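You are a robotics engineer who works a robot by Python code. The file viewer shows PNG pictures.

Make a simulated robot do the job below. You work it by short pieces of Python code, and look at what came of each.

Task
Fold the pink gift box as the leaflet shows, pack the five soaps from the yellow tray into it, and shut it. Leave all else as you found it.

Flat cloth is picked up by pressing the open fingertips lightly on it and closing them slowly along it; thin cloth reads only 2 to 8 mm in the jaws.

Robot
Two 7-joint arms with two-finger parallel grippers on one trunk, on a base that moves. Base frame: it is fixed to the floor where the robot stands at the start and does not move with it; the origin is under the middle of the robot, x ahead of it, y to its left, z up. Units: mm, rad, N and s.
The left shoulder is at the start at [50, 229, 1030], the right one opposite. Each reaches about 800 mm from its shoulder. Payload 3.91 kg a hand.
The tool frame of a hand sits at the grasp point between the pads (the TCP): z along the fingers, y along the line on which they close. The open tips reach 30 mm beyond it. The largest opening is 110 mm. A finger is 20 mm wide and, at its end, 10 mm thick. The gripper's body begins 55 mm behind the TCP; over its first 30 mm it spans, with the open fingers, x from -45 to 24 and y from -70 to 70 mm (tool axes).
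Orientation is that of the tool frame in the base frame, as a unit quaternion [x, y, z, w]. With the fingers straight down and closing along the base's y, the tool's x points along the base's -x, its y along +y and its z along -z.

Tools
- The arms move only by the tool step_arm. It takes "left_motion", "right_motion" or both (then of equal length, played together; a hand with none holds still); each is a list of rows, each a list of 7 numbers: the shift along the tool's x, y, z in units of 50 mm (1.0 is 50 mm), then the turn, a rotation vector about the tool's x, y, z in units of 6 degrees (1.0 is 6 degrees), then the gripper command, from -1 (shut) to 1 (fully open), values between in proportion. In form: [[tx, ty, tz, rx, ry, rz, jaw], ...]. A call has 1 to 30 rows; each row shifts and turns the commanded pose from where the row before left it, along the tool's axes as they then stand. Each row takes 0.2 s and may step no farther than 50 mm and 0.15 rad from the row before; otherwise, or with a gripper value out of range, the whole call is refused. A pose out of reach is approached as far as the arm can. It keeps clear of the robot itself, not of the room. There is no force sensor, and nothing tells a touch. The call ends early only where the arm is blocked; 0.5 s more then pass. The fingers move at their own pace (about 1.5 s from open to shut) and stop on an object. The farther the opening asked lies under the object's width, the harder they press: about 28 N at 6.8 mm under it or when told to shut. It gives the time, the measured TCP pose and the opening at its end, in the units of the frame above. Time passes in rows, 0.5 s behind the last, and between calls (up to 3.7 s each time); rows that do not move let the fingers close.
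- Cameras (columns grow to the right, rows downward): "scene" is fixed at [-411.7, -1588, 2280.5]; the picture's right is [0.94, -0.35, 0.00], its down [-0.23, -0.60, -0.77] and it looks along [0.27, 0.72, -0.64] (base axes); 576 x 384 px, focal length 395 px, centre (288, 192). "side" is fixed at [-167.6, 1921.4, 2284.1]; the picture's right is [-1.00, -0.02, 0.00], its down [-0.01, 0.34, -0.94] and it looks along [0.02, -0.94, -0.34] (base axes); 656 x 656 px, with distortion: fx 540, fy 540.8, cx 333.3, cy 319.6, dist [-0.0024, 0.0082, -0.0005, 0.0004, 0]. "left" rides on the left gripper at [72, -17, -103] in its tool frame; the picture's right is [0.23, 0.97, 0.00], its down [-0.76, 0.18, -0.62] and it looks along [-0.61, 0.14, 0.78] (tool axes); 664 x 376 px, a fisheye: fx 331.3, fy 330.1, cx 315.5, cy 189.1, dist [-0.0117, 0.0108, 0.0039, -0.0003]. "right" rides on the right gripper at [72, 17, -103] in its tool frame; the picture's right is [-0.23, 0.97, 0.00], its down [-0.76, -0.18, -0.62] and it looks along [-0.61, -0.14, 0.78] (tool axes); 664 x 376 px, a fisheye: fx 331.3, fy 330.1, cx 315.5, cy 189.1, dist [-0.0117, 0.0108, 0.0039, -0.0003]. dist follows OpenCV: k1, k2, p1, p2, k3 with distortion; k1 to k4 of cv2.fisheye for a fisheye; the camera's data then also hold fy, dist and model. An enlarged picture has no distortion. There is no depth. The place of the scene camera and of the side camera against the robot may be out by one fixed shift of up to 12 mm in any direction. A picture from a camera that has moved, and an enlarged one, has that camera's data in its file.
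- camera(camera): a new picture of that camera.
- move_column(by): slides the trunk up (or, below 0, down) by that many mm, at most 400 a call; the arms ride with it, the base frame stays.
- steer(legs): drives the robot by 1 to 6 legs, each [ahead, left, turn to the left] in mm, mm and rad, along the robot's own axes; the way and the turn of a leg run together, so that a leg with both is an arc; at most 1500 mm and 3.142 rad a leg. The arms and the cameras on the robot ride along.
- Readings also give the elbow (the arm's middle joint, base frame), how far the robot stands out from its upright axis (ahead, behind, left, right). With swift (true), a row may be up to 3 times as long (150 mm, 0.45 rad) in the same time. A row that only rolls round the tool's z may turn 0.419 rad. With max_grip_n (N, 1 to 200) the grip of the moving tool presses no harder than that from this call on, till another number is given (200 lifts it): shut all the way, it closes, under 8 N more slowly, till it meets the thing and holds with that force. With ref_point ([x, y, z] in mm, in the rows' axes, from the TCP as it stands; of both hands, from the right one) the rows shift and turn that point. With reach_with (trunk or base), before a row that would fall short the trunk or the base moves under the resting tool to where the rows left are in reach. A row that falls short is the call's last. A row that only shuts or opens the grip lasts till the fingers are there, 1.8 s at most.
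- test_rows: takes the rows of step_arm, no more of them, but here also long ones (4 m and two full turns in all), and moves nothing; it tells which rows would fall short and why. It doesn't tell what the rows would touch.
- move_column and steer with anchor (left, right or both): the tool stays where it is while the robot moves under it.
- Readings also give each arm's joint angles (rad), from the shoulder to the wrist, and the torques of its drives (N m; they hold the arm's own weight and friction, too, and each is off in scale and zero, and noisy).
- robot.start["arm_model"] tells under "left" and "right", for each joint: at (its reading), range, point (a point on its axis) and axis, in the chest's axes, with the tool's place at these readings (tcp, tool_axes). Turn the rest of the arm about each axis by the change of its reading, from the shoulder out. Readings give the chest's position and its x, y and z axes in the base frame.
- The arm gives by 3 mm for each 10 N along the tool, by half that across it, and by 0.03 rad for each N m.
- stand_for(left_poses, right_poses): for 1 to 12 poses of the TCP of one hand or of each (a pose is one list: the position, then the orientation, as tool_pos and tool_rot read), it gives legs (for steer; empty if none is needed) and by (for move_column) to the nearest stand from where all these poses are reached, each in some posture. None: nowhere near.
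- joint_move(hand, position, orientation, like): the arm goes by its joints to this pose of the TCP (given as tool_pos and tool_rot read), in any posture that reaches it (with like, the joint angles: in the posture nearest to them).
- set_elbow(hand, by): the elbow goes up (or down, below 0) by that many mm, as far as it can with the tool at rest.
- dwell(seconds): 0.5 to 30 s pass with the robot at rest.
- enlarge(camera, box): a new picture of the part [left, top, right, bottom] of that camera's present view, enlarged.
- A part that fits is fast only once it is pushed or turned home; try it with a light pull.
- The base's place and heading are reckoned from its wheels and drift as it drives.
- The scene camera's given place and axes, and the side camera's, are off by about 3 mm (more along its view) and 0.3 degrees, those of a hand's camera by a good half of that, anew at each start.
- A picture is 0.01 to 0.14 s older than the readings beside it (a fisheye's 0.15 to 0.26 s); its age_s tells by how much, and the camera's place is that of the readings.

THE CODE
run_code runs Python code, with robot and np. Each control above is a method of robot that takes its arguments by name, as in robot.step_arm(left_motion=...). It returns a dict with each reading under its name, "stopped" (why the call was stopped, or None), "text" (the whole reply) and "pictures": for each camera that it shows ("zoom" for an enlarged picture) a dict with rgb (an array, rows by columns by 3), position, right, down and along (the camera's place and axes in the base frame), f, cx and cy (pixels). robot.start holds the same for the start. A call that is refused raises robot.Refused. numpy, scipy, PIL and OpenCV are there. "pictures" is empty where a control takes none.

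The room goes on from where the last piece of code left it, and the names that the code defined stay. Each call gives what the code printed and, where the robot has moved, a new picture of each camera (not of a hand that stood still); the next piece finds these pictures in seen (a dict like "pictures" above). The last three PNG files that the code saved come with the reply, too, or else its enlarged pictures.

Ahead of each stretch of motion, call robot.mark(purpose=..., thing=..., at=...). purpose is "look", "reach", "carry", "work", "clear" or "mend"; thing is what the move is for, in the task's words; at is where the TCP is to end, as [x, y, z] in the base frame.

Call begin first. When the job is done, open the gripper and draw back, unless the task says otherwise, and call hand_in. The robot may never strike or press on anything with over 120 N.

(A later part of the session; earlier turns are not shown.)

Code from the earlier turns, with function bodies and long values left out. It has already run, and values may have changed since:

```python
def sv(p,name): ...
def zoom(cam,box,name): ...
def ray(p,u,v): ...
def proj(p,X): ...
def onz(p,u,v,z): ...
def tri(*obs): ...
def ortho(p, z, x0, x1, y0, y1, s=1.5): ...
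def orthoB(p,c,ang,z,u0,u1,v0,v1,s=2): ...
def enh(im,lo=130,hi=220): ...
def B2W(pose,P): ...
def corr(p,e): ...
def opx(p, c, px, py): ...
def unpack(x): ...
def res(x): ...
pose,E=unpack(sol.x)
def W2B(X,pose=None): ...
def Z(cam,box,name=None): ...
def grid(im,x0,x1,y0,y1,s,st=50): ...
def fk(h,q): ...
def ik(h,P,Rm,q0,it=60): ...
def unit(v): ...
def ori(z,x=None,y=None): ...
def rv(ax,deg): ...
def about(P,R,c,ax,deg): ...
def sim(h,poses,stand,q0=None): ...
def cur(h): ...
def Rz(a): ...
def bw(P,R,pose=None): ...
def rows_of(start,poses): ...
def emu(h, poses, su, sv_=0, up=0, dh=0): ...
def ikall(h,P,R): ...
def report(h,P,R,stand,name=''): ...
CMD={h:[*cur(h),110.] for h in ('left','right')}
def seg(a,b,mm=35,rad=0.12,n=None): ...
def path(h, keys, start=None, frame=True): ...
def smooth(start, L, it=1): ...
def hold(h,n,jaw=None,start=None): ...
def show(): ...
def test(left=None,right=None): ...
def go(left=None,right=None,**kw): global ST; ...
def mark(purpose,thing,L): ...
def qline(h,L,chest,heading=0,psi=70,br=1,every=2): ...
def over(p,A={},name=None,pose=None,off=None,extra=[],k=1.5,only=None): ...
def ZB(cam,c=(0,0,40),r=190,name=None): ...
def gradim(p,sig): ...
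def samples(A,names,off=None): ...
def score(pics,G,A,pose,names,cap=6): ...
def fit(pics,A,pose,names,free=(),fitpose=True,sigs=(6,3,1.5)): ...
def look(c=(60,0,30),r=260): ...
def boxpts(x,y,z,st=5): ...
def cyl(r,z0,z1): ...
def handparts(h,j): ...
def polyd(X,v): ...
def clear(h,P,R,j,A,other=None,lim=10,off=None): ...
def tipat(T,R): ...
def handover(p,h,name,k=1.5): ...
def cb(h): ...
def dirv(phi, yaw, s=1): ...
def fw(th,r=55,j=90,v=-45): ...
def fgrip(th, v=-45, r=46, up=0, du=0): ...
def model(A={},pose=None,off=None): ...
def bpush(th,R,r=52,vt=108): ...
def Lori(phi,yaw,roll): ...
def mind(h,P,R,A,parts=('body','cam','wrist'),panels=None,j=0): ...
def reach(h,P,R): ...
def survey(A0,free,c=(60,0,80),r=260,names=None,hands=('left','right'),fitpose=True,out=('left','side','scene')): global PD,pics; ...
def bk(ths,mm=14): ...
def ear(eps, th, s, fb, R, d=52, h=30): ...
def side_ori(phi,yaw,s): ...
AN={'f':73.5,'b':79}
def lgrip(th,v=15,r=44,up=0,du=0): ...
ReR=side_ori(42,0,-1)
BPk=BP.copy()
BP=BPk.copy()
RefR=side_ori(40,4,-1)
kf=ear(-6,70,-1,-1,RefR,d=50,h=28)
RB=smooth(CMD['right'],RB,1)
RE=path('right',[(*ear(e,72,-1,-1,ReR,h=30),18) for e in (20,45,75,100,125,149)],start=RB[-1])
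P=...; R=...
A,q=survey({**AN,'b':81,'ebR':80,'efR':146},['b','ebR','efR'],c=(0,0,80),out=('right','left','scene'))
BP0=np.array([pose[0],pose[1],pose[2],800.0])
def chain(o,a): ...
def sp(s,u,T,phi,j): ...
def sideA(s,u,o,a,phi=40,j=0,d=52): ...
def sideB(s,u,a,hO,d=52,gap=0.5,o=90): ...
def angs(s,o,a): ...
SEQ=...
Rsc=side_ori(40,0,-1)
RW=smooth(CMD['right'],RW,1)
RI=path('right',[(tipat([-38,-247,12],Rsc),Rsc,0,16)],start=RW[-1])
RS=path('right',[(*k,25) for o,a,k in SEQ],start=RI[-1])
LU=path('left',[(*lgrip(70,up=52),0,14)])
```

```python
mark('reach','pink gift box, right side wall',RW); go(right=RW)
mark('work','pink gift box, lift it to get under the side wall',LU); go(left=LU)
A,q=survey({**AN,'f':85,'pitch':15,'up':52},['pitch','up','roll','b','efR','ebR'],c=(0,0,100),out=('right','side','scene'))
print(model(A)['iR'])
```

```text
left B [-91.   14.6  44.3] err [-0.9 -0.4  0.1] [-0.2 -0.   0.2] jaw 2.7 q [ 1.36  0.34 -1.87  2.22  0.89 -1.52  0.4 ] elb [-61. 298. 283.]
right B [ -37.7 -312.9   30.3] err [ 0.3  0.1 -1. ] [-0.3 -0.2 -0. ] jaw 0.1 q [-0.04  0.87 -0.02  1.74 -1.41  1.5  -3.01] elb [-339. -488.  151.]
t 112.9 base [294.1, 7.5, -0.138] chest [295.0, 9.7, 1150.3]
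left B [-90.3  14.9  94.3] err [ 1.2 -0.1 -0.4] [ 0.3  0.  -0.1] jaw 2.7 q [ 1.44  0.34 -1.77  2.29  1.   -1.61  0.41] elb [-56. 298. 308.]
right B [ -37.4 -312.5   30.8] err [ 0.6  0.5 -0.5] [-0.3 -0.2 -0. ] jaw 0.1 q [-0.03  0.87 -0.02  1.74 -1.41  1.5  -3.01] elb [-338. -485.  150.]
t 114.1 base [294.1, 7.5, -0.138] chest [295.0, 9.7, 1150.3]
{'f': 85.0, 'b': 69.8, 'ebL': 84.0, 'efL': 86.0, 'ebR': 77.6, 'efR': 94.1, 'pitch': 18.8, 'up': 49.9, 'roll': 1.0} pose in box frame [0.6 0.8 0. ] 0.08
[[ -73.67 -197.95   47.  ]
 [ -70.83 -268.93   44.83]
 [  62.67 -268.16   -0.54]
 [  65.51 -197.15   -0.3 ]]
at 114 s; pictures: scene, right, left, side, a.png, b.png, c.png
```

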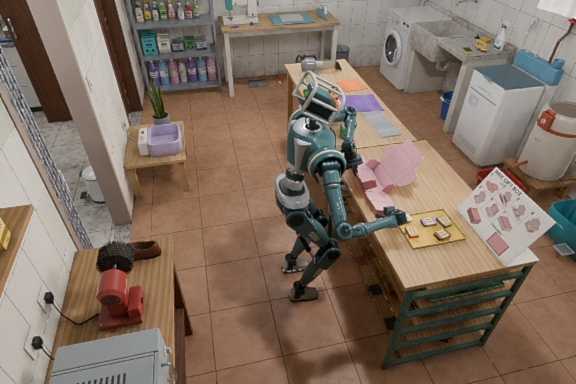

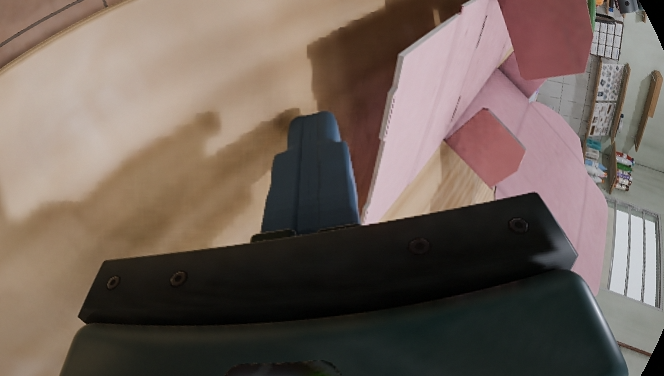

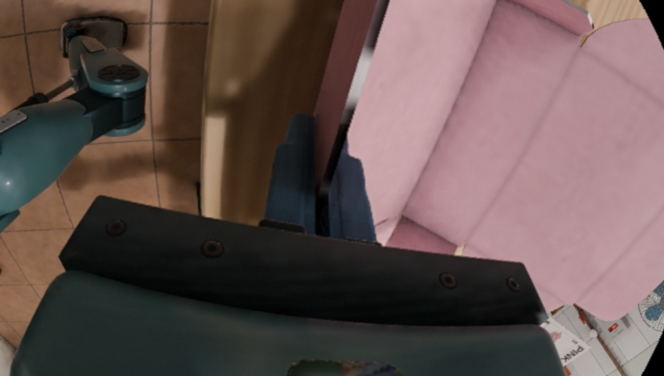

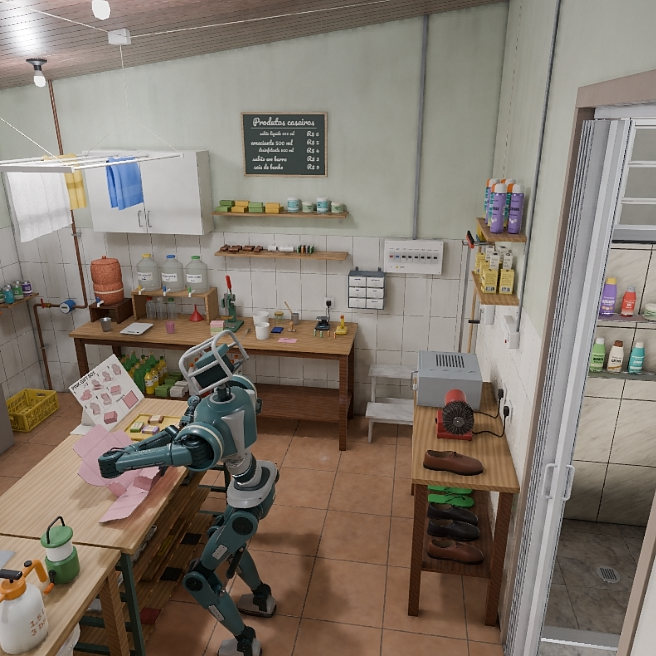

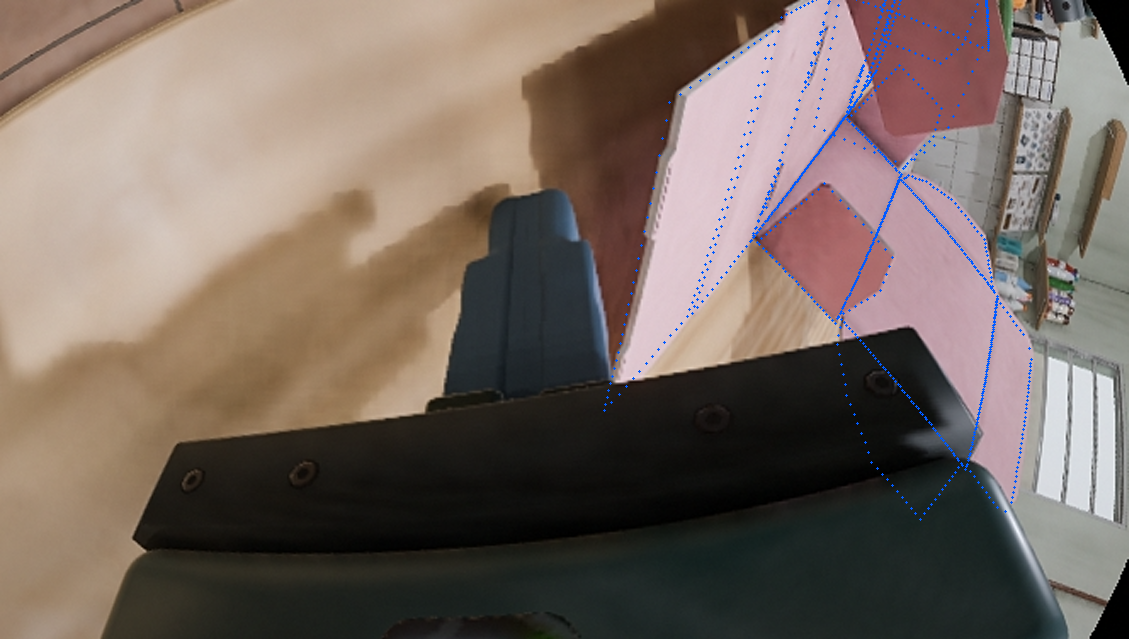

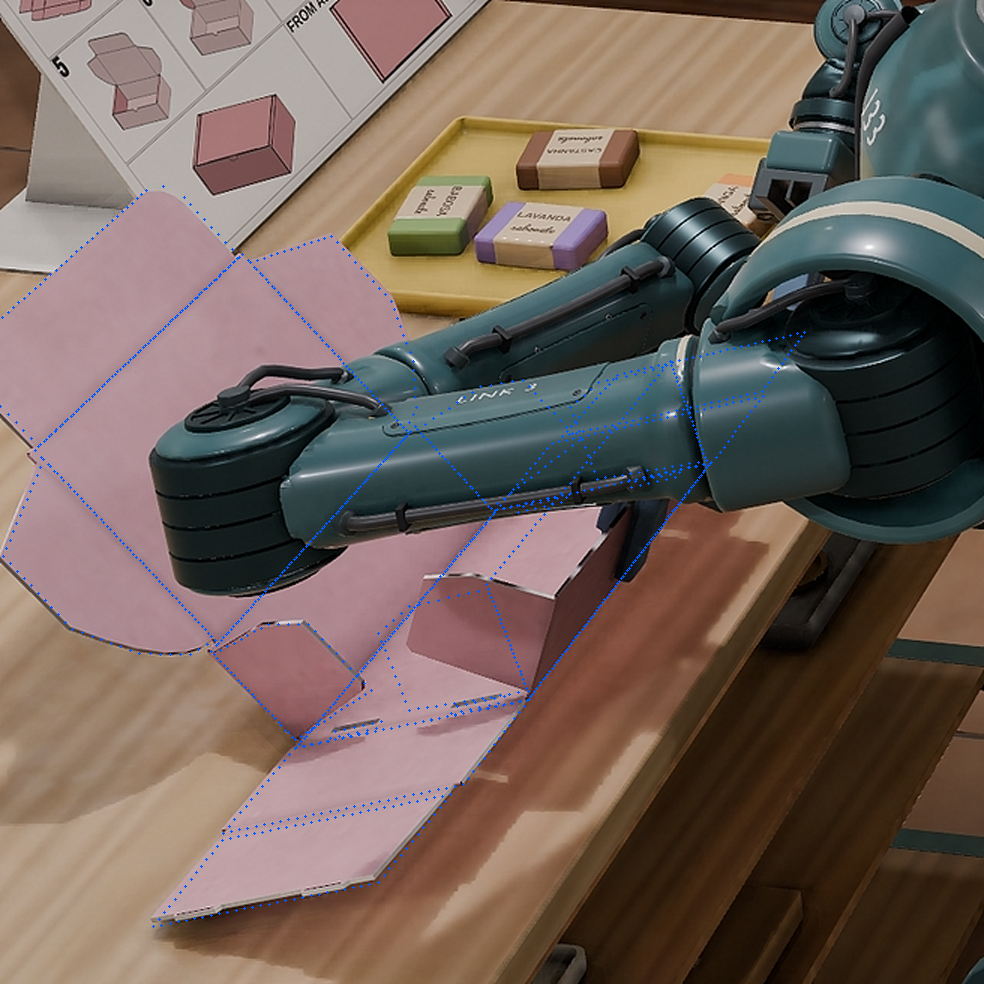

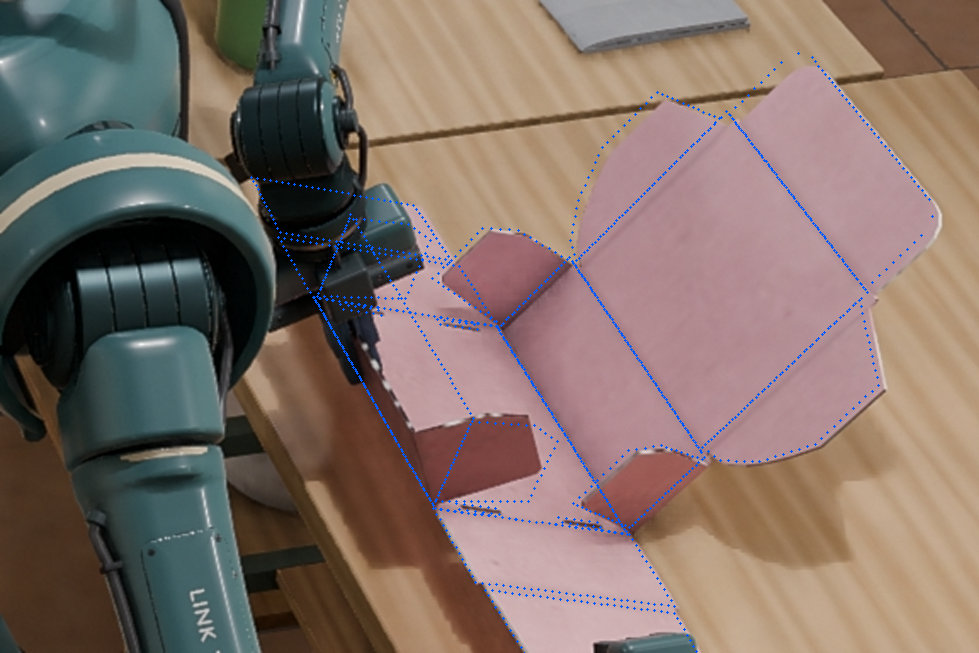

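```python
RI=path('right',[(tipat([-45,-251,12],Rsc),Rsc,0,14)])
LD=path('left',[(*lgrip(72,up=-0.5),0,11)])
if test(right=RI,left=LD):
    mark('work','pink gift box, right side wall',RI); go(right=RI); go(left=LD)
A,q=survey({**AN,'b':70,'oR':15},['oR','b','roll'],c=(0,0,100),out=('right','side','scene'))
```

```text
test left 5 / 1 every row is in reach
test right 3 / 1 every row is in reach
left B [-91.1  18.   94.2] err [ 0.5  3.  -0.5] [ 1.2  0.2 -0.3] jaw 2.7 q [ 1.45  0.34 -1.77  2.29  1.01 -1.62  0.41] elb [-54. 294. 307.]
right B [ -42.6 -276.9   30.9] err [ 2.4 -2.9 -0.4] [-0.3 -0.1 -0.2] jaw 0.1 q [-0.04  0.83 -0.05  1.83 -1.47  1.46 -2.92] elb [-340. -474.  136.]
t 115.0 base [294.1, 7.5, -0.138] chest [294.3, 9.9, 1148.1]
left B [-91.   15.6  43.9] err [-0.9  0.6  1.2] [-0.1 -0.2 -0.2] jaw 2.7 q [ 1.35  0.35 -1.86  2.22  0.89 -1.53  0.39] elb [-62. 296. 279.]
right B [ -43.9 -274.2   30.8] err [ 1.1 -0.2 -0.5] [ 0.  0. -0.] jaw 0.1 q [-0.04  0.83 -0.06  1.83 -1.47  1.46 -2.92] elb [-340. -475.  137.]
t 116.4 base [294.1, 7.5, -0.138] chest [294.0, 10.2, 1148.3]
{'f': 72.0, 'b': 67.4, 'ebL': 84.0, 'efL': 86.0, 'ebR': 82.0, 'efR': 85.0, 'oR': 14.0, 'roll': 0.4} pose in box frame [-0.6  0.4  0. ] -0.6
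at 116 s; pictures: scene, right, left, side, a.png, b.png, c.png
```

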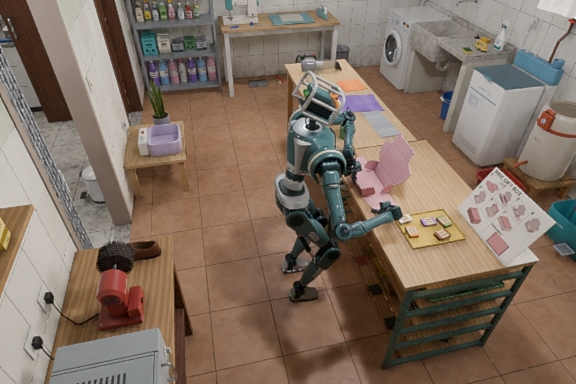

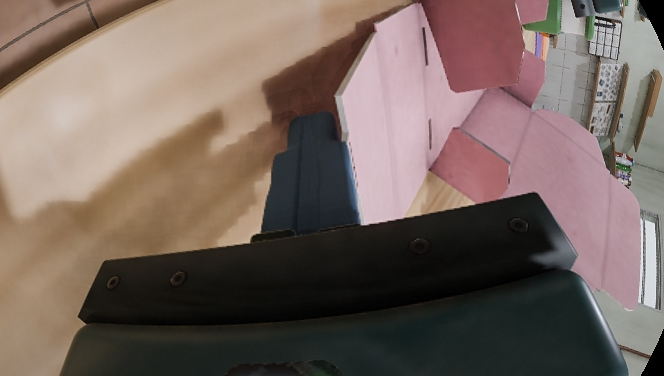

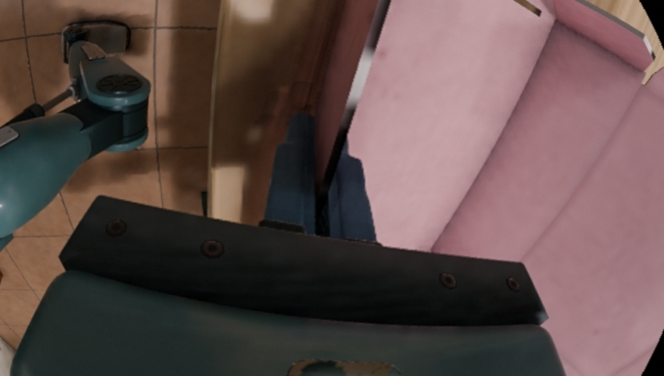

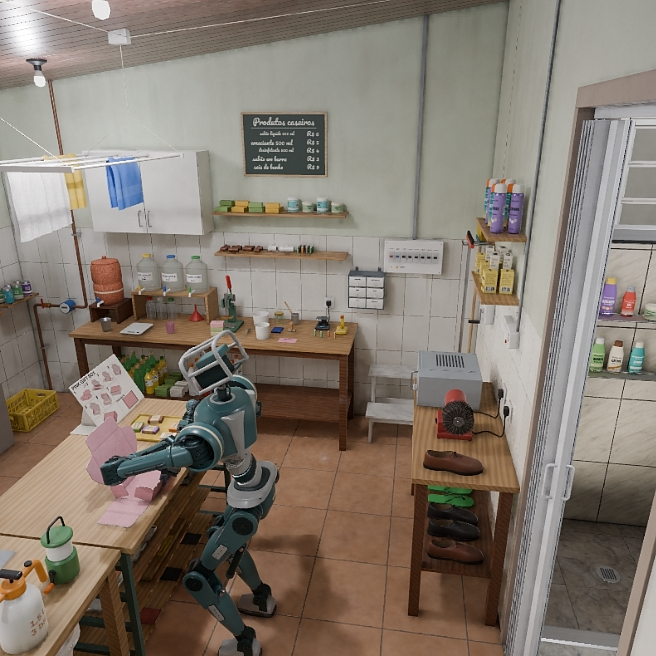

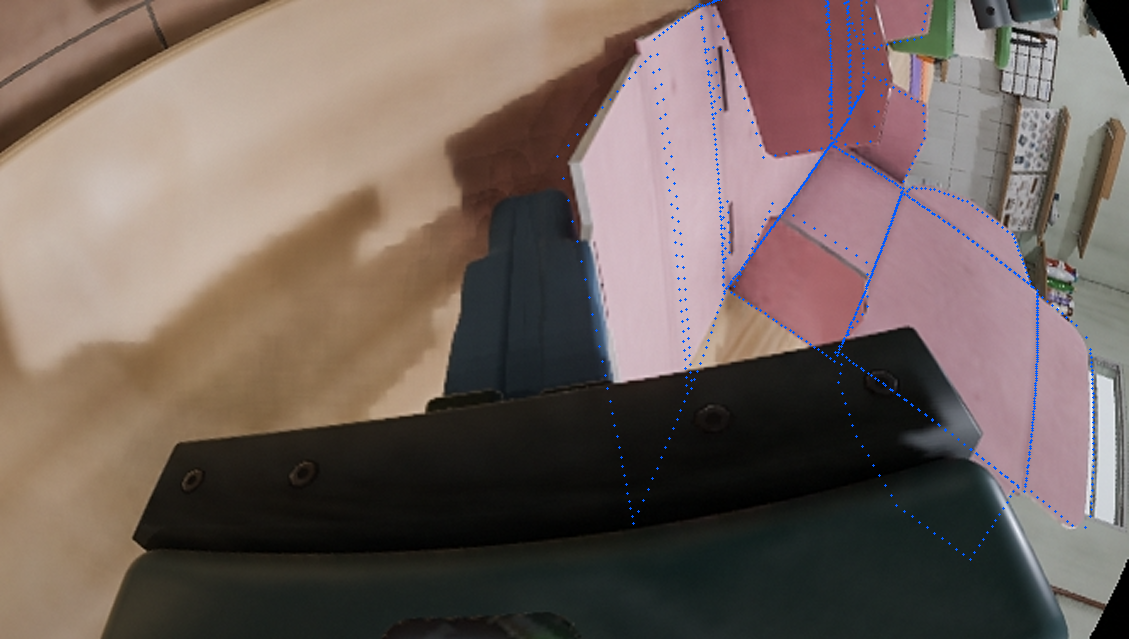

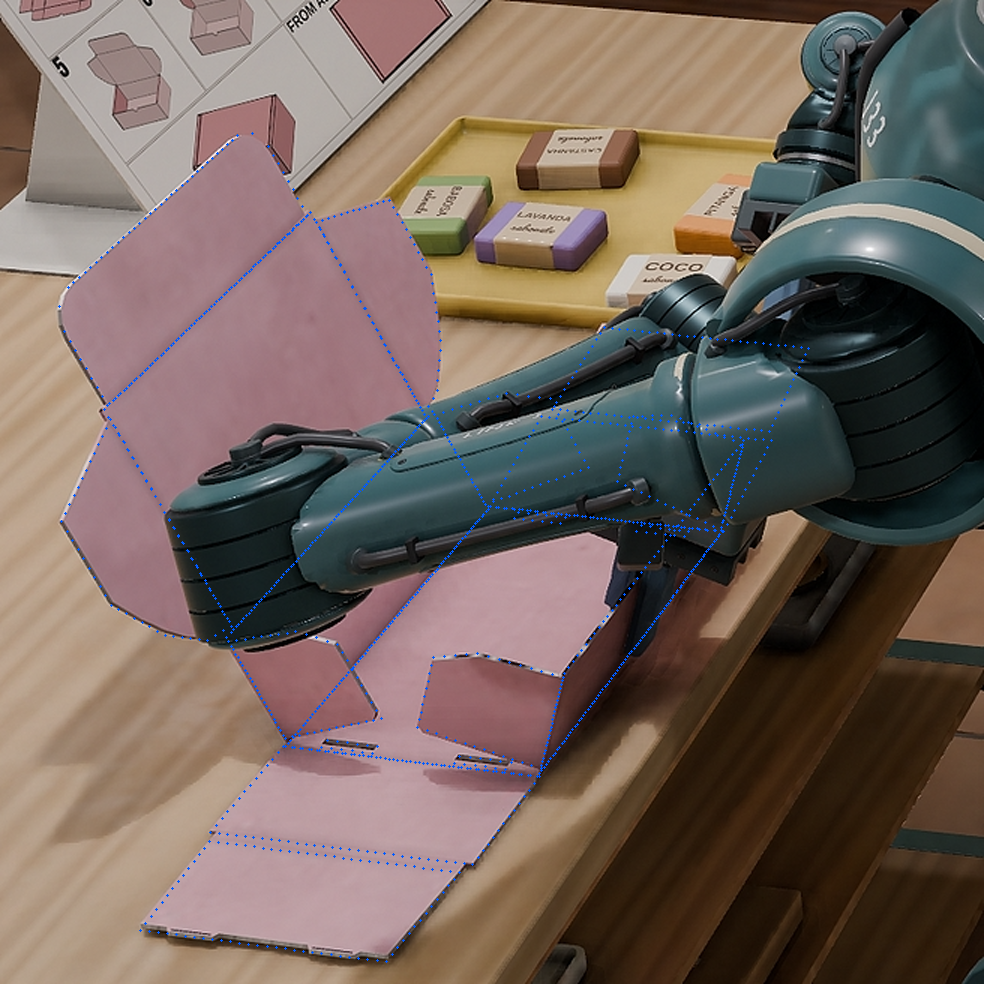

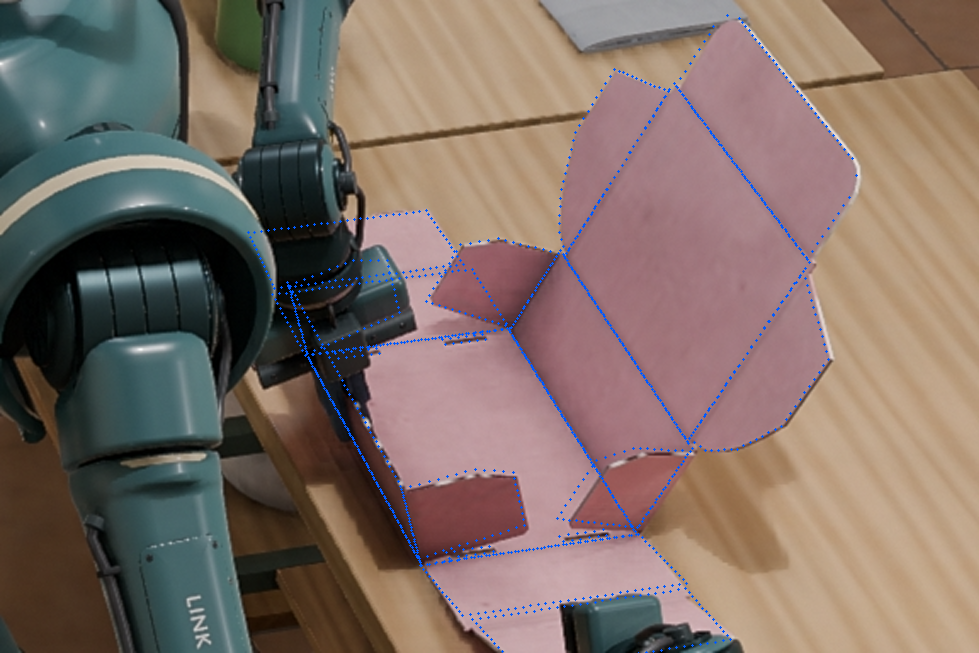

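```python
def lidpush(th,R,r,vt):
    return bpush(th,R,r,vt)
Rn=ori(dirv(36,-10,-1),x=[-1,0,0.5])
RS=path('right',[(*sideA(-1,-42,24,24),18),(*sideA(-1,-35,45,45),25),(*sideA(-1,-28,68,68),28),(*sideA(-1,-25,88,88),25)])
RN=path('right',[(*sideA(-1,15,62,62),35),(tipat([70,-228,108],Rsc),Rsc,0,35),(tipat([150,-205,122],Rn),Rn,0,35),(*lidpush(58,Rn,140,-150),28),(*lidpush(68,Rn,140,-140),25),(*lidpush(82,Rn,140,-140),20),(*lidpush(93,Rn,140,-140),14)],start=RS[-1])
RN=smooth(RS[-1],RN,1)
for P,R,j in RN[3:]: print(W2B(P)[0].round(),clear('right',W2B(P)[0],Rz(-BP[2])@R,j,{**AN,'b':67,'oR':48},lim=10))
for t in (75,85,93): print(t,clear('right',*lidpush(t,Rn,140,-140),{**AN,'b':t,'oR':48},lim=15),'|',clear('left',*lgrip(72),0,{**AN,'b':t},lim=15))
if test(right=RS+RN):
    mark('work','pink gift box, right side wall',RS); go(right=RS)
A,q=survey({**AN,'b':67,'oR':87,'efR':90,'ebR':90},['oR','b','mR'],c=(0,0,100),out=('right','side','scene'))
```

```text
[  42. -231.  129.] f+/iR 2, f-/iR -1
[  68. -244.  128.] f+/iR -0, f-/iR 4
[  91. -245.  130.] f+/iR 8, f-/iR 9
[ 112. -240.  133.] 
[ 133. -234.  137.] 
[ 150. -226.  138.] 
[ 158. -211.  137.] 
[ 162. -192.  134.] 
[ 163. -177.  133.] 
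[ 156. -169.  137.] f+/dR 6, f-/dR 6
[ 144. -165.  144.] f+/dR -1, f-/dR -1
[ 129. -164.  150.] f+/dR -1, f-/dR -1
[ 114. -164.  155.] 
[ 101. -164.  158.] 
[  88. -164.  160.] 
75 f+/dR -0, f-/dR -1 | f+/table 15, f+/base 13, f+/f -1, f-/table 12, f-/base 13, f-/f -1
85 f+/dR 3, f-/dR -0 | f+/table 15, f+/base 13, f+/f -1, f-/table 12, f-/base 13, f-/f -1
93 f+/dR 4, f-/dR 0 | f+/table 15, f+/base 13, f+/f -1, f-/table 12, f-/base 13, f-/f -1
test right 26 / 1 every row is in reach
left B [-90.   14.9  43.6] err [ 0.1 -0.1  0.9] [ 0.  -0.3  0.1] jaw 2.7 q [ 1.35  0.34 -1.86  2.22  0.89 -1.54  0.39] elb [-63. 295. 276.]
right B [ -25.9 -152.1  146.9] err [-0.9  0.3  1. ] [-0.1 -0.1 -0.1] jaw 0.1 q [ 0.37  0.72 -0.31  2.09 -1.56  1.48 -2.35] elb [-250. -450.  132.]
t 118.4 base [294.1, 7.5, -0.138] chest [294.2, 9.9, 1148.2]
{'f': 72.0, 'b': 67.4, 'ebL': 84.0, 'efL': 86.0, 'ebR': 90.0, 'efR': 90.0, 'oR': 86.1, 'mR': 4.3} pose in box frame [-0.3  1.3  0. ] 0.18
at 118 s; pictures: scene, right, side, a.png, b.png, c.png
```

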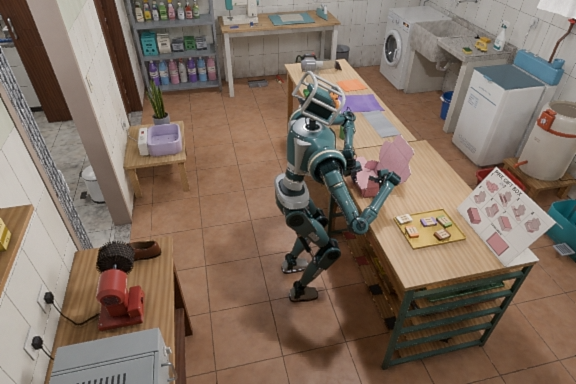

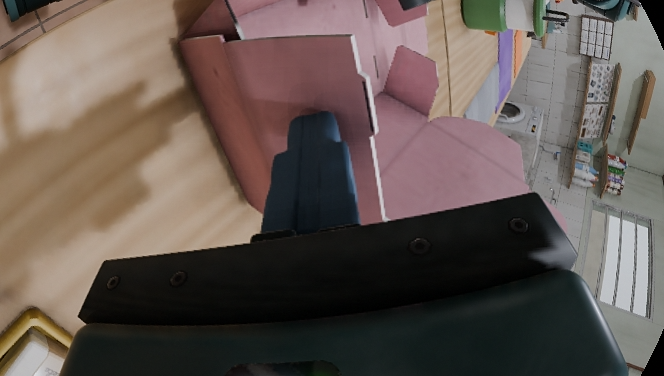

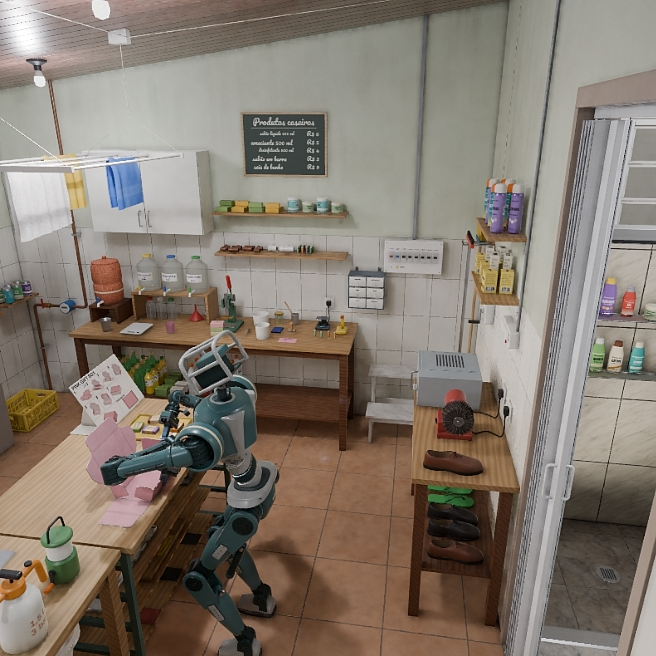

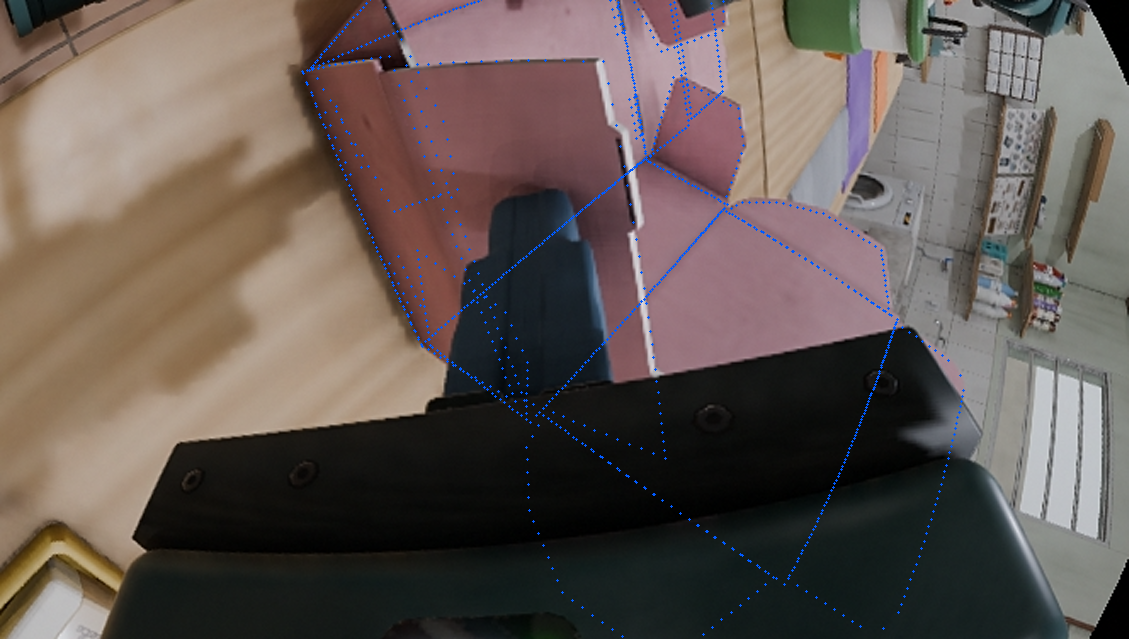

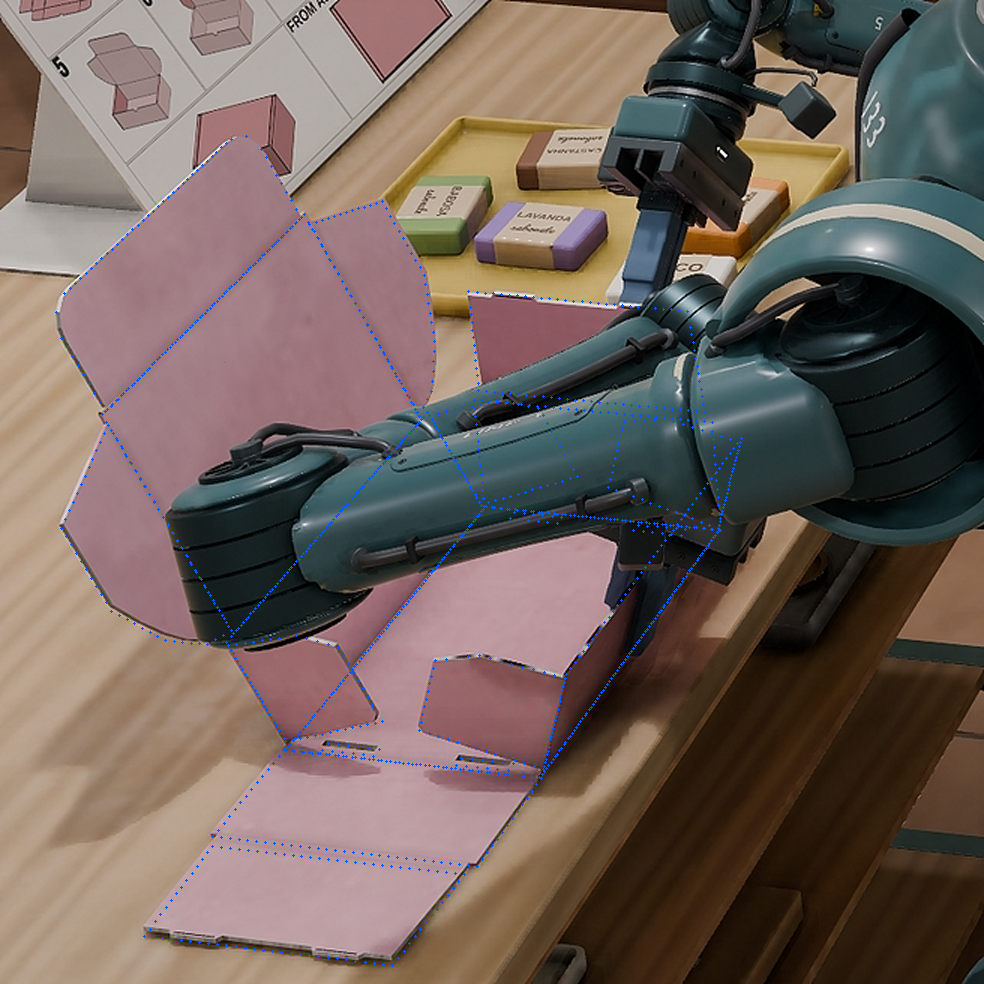

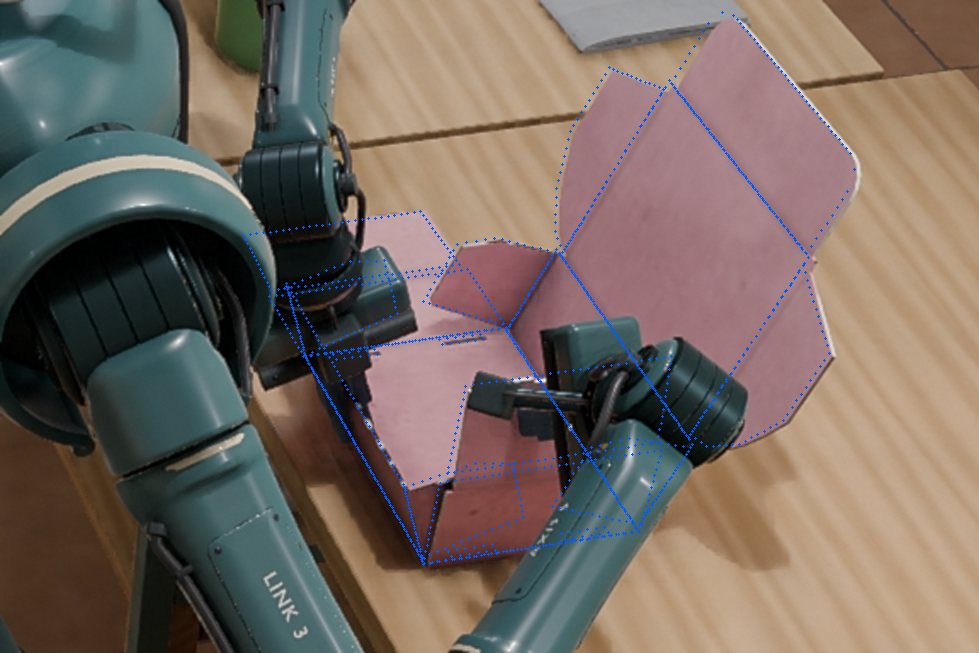

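```python
RN=path('right',[(*sideA(-1,15,60,60),35),(tipat([70,-232,108],Rsc),Rsc,0,35),(tipat([150,-205,122],Rn),Rn,0,35),(*lidpush(58,Rn,140,-150),28),(*lidpush(68,Rn,140,-140),25),(*lidpush(82,Rn,140,-140),20),(*lidpush(92,Rn,140,-140),14)])
RN=smooth(CMD['right'],RN,1)
if test(right=RN):
    mark('work','pink gift box, back wall',RN); go(right=RN)
A,q=survey({**AN,'b':91,'oR':48,'efR':88,'ebR':88},['oR','b','mR','lid','pitch'],c=(0,0,100),out=('right','side','scene'))
```

```text
test right 18 / 1 every row is in reach
left B [-90.9  14.6  44.5] err [-0.8 -0.4  1.8] [ 0.1 -0.  -0.2] jaw 2.7 q [ 1.35  0.34 -1.86  2.22  0.89 -1.53  0.39] elb [-63. 295. 276.]
right B [  90.8 -163.3  158.2] err [ 0.6  0.6 -1.2] [-0.1 -0.  -0.2] jaw 0.1 q [ 0.75  0.52 -0.43  1.46 -1.47  1.69 -2.24] elb [-152. -393.  160.]
t 122.5 base [294.1, 7.5, -0.138] chest [294.5, 10.3, 1149.9]
{'f': 72.0, 'b': 92.7, 'ebL': 84.0, 'efL': 86.0, 'ebR': 88.0, 'efR': 88.0, 'oR': 38.0, 'mR': 6.4, 'lid': -1.3, 'pitch': 0.8} pose in box frame [ 0.3 -0.6  0. ] -0.23
at 122 s; pictures: scene, right, side, a.png, b.png, c.png
```

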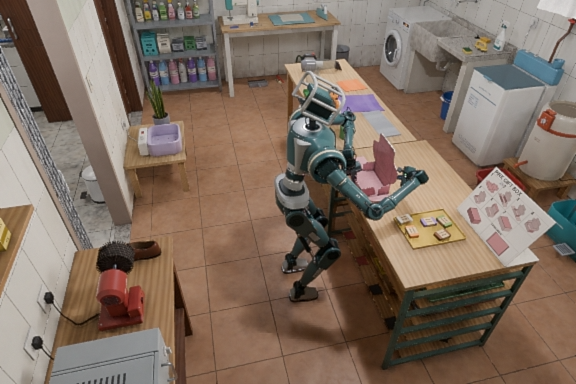

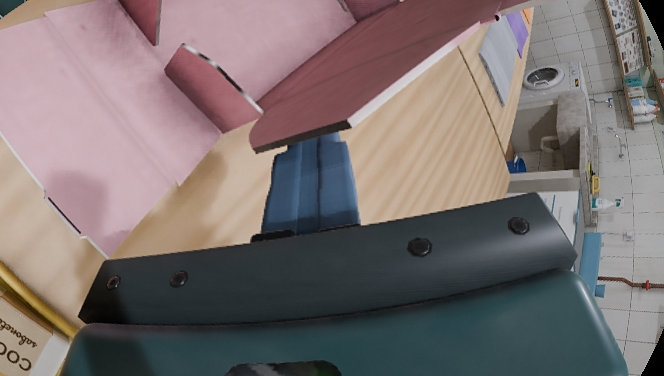

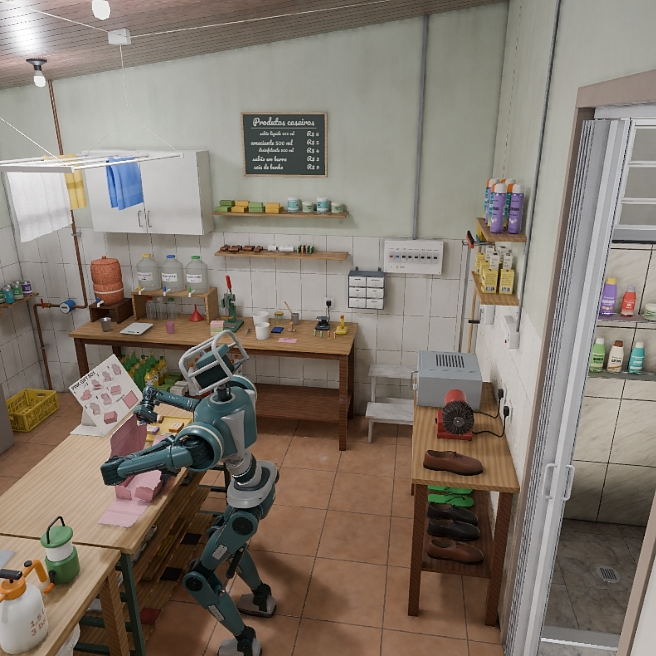

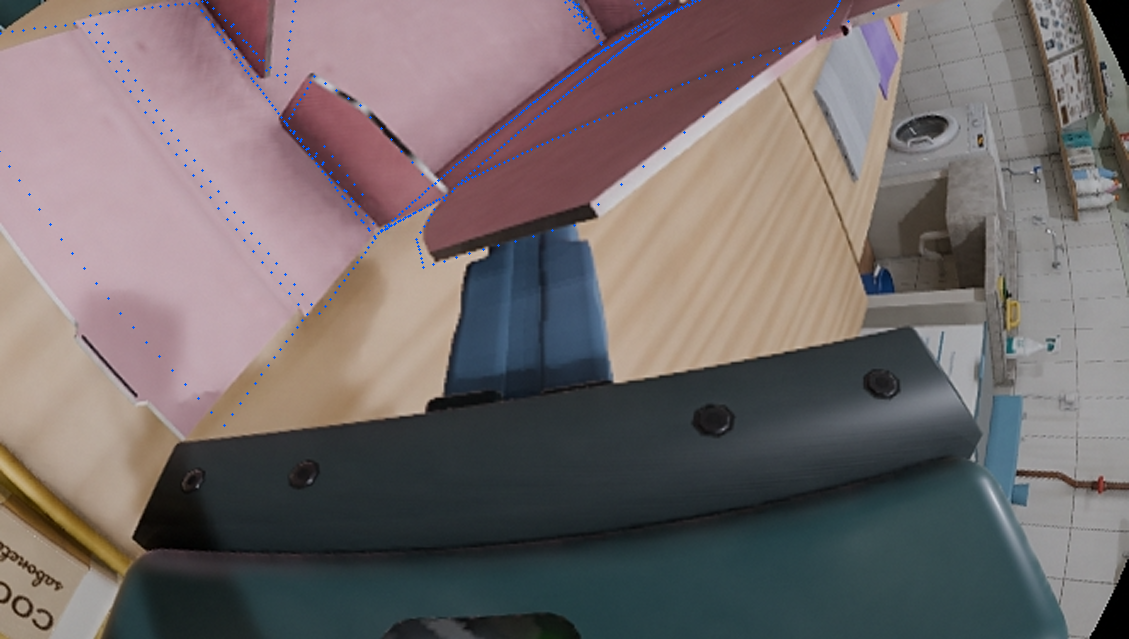

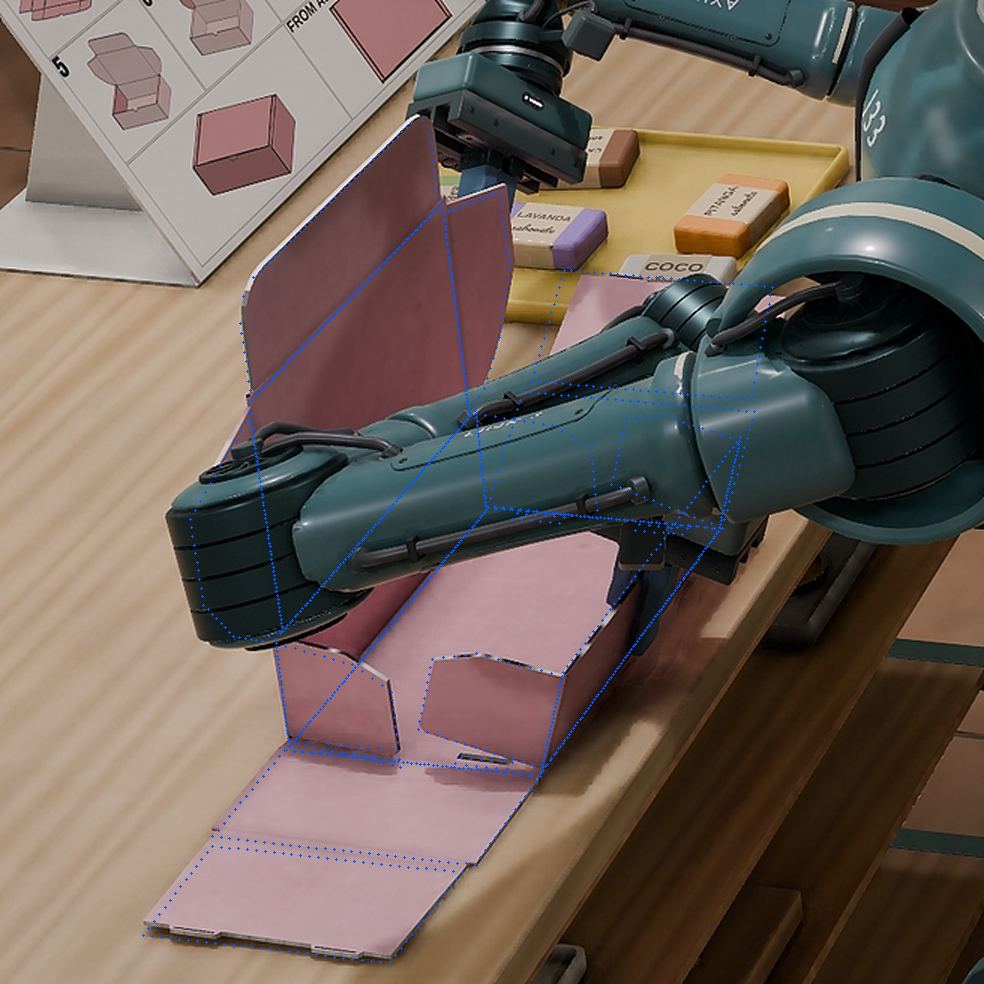

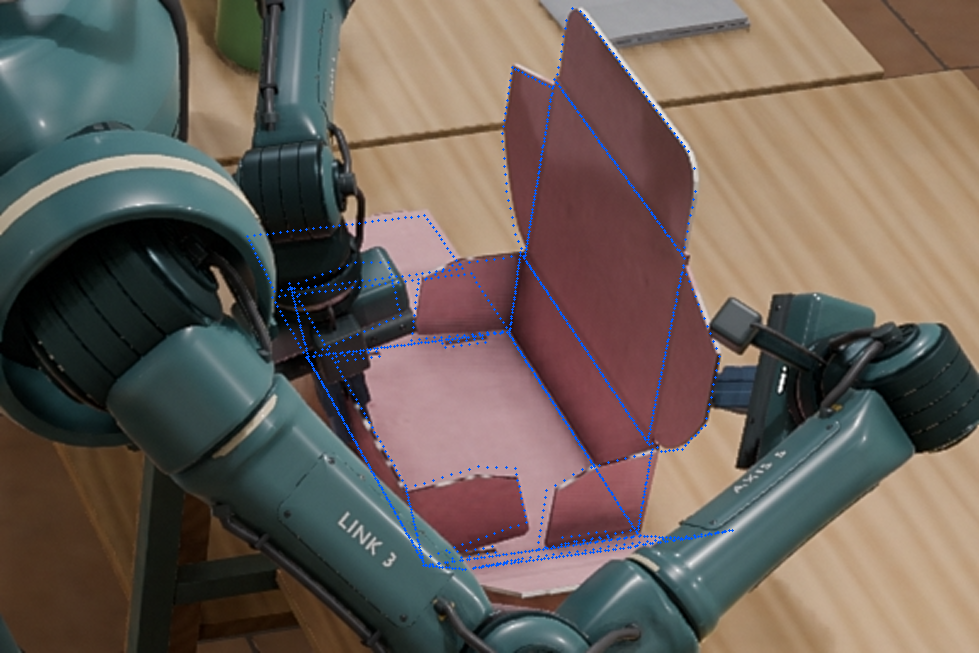

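```python
ST=robot.dwell(seconds=8)
RB=path('right',[(*lidpush(84,Rn,140,-142),7),(*lidpush(74,Rn,140,-150),9),(tipat([135,-205,120],Rn),Rn,0,30),(tipat([112,-258,52],Rsc),Rsc,0,35),(tipat([40,-257,42],Rsc),Rsc,0,35),(*sideA(-1,-15,24,24),30)])
RB=smooth(CMD['right'],RB,1)
for P,R,j in RB[8:]: print(W2B(P)[0].round(),clear('right',W2B(P)[0],Rz(-BP[2])@R,j,{**AN,'b':80,'oR':33},lim=10))
RS=path('right',[(*sideA(-1,-22,45,45),25),(*sideA(-1,-25,68,70,j=12),25),(*sideA(-1,-25,88,92,j=30),14)],start=RB[-1])
LF=hold('left',len(RB)+len(RS)-5)+path('left',[(*lgrip(90,up=-0.5),0,3)])
if test(right=RB+RS,left=LF):
    mark('work','pink gift box, right side wall',RS); go(right=RB+RS,left=LF)
A,q=survey({**AN,'f':90,'b':80,'oR':87,'efR':90,'ebR':90,'mR':5},['oR','b','mR'],c=(0,0,100),out=('right','side','scene'))
```

```text
[ 132. -242.  121.] 
[ 126. -255.  104.] 
[ 119. -268.   88.] 
[ 108. -278.   75.] 
[  88. -281.   68.] 
[  64. -280.   65.] 
[  39. -279.   63.] 
[  12. -274.   64.] 
[ -15. -268.   66.] 
test left 24 / 1 every row is in reach
test right 24 / 1 every row is in reach
left B [-75.5  13.6  46.1] err [ 1.  -1.4  1.2] [ 0.  -0.  -0.1] jaw 2.7 q [ 1.36  0.39 -1.75  2.03  1.28 -1.43  0.1 ] elb [-65. 312. 284.]
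right B [ -24.4 -156.1  133.9] err [ 0.6  2.1 -0.6] [-0.3 -0.1 -0.1] jaw 30.1 q [ 0.34  0.76 -0.33  2.08 -1.56  1.44 -2.39] elb [-256. -450.  138.]
t 135.6 base [294.1, 7.5, -0.138] chest [294.5, 10.4, 1150.3]
{'f': 90.0, 'b': 76.1, 'ebL': 84.0, 'efL': 86.0, 'ebR': 90.0, 'efR': 90.0, 'oR': 86.7, 'mR': 3.1} pose in box frame [-1.1  0.7  0. ] -0.61
at 136 s; pictures: scene, right, left, side, a.png, b.png, c.png
```

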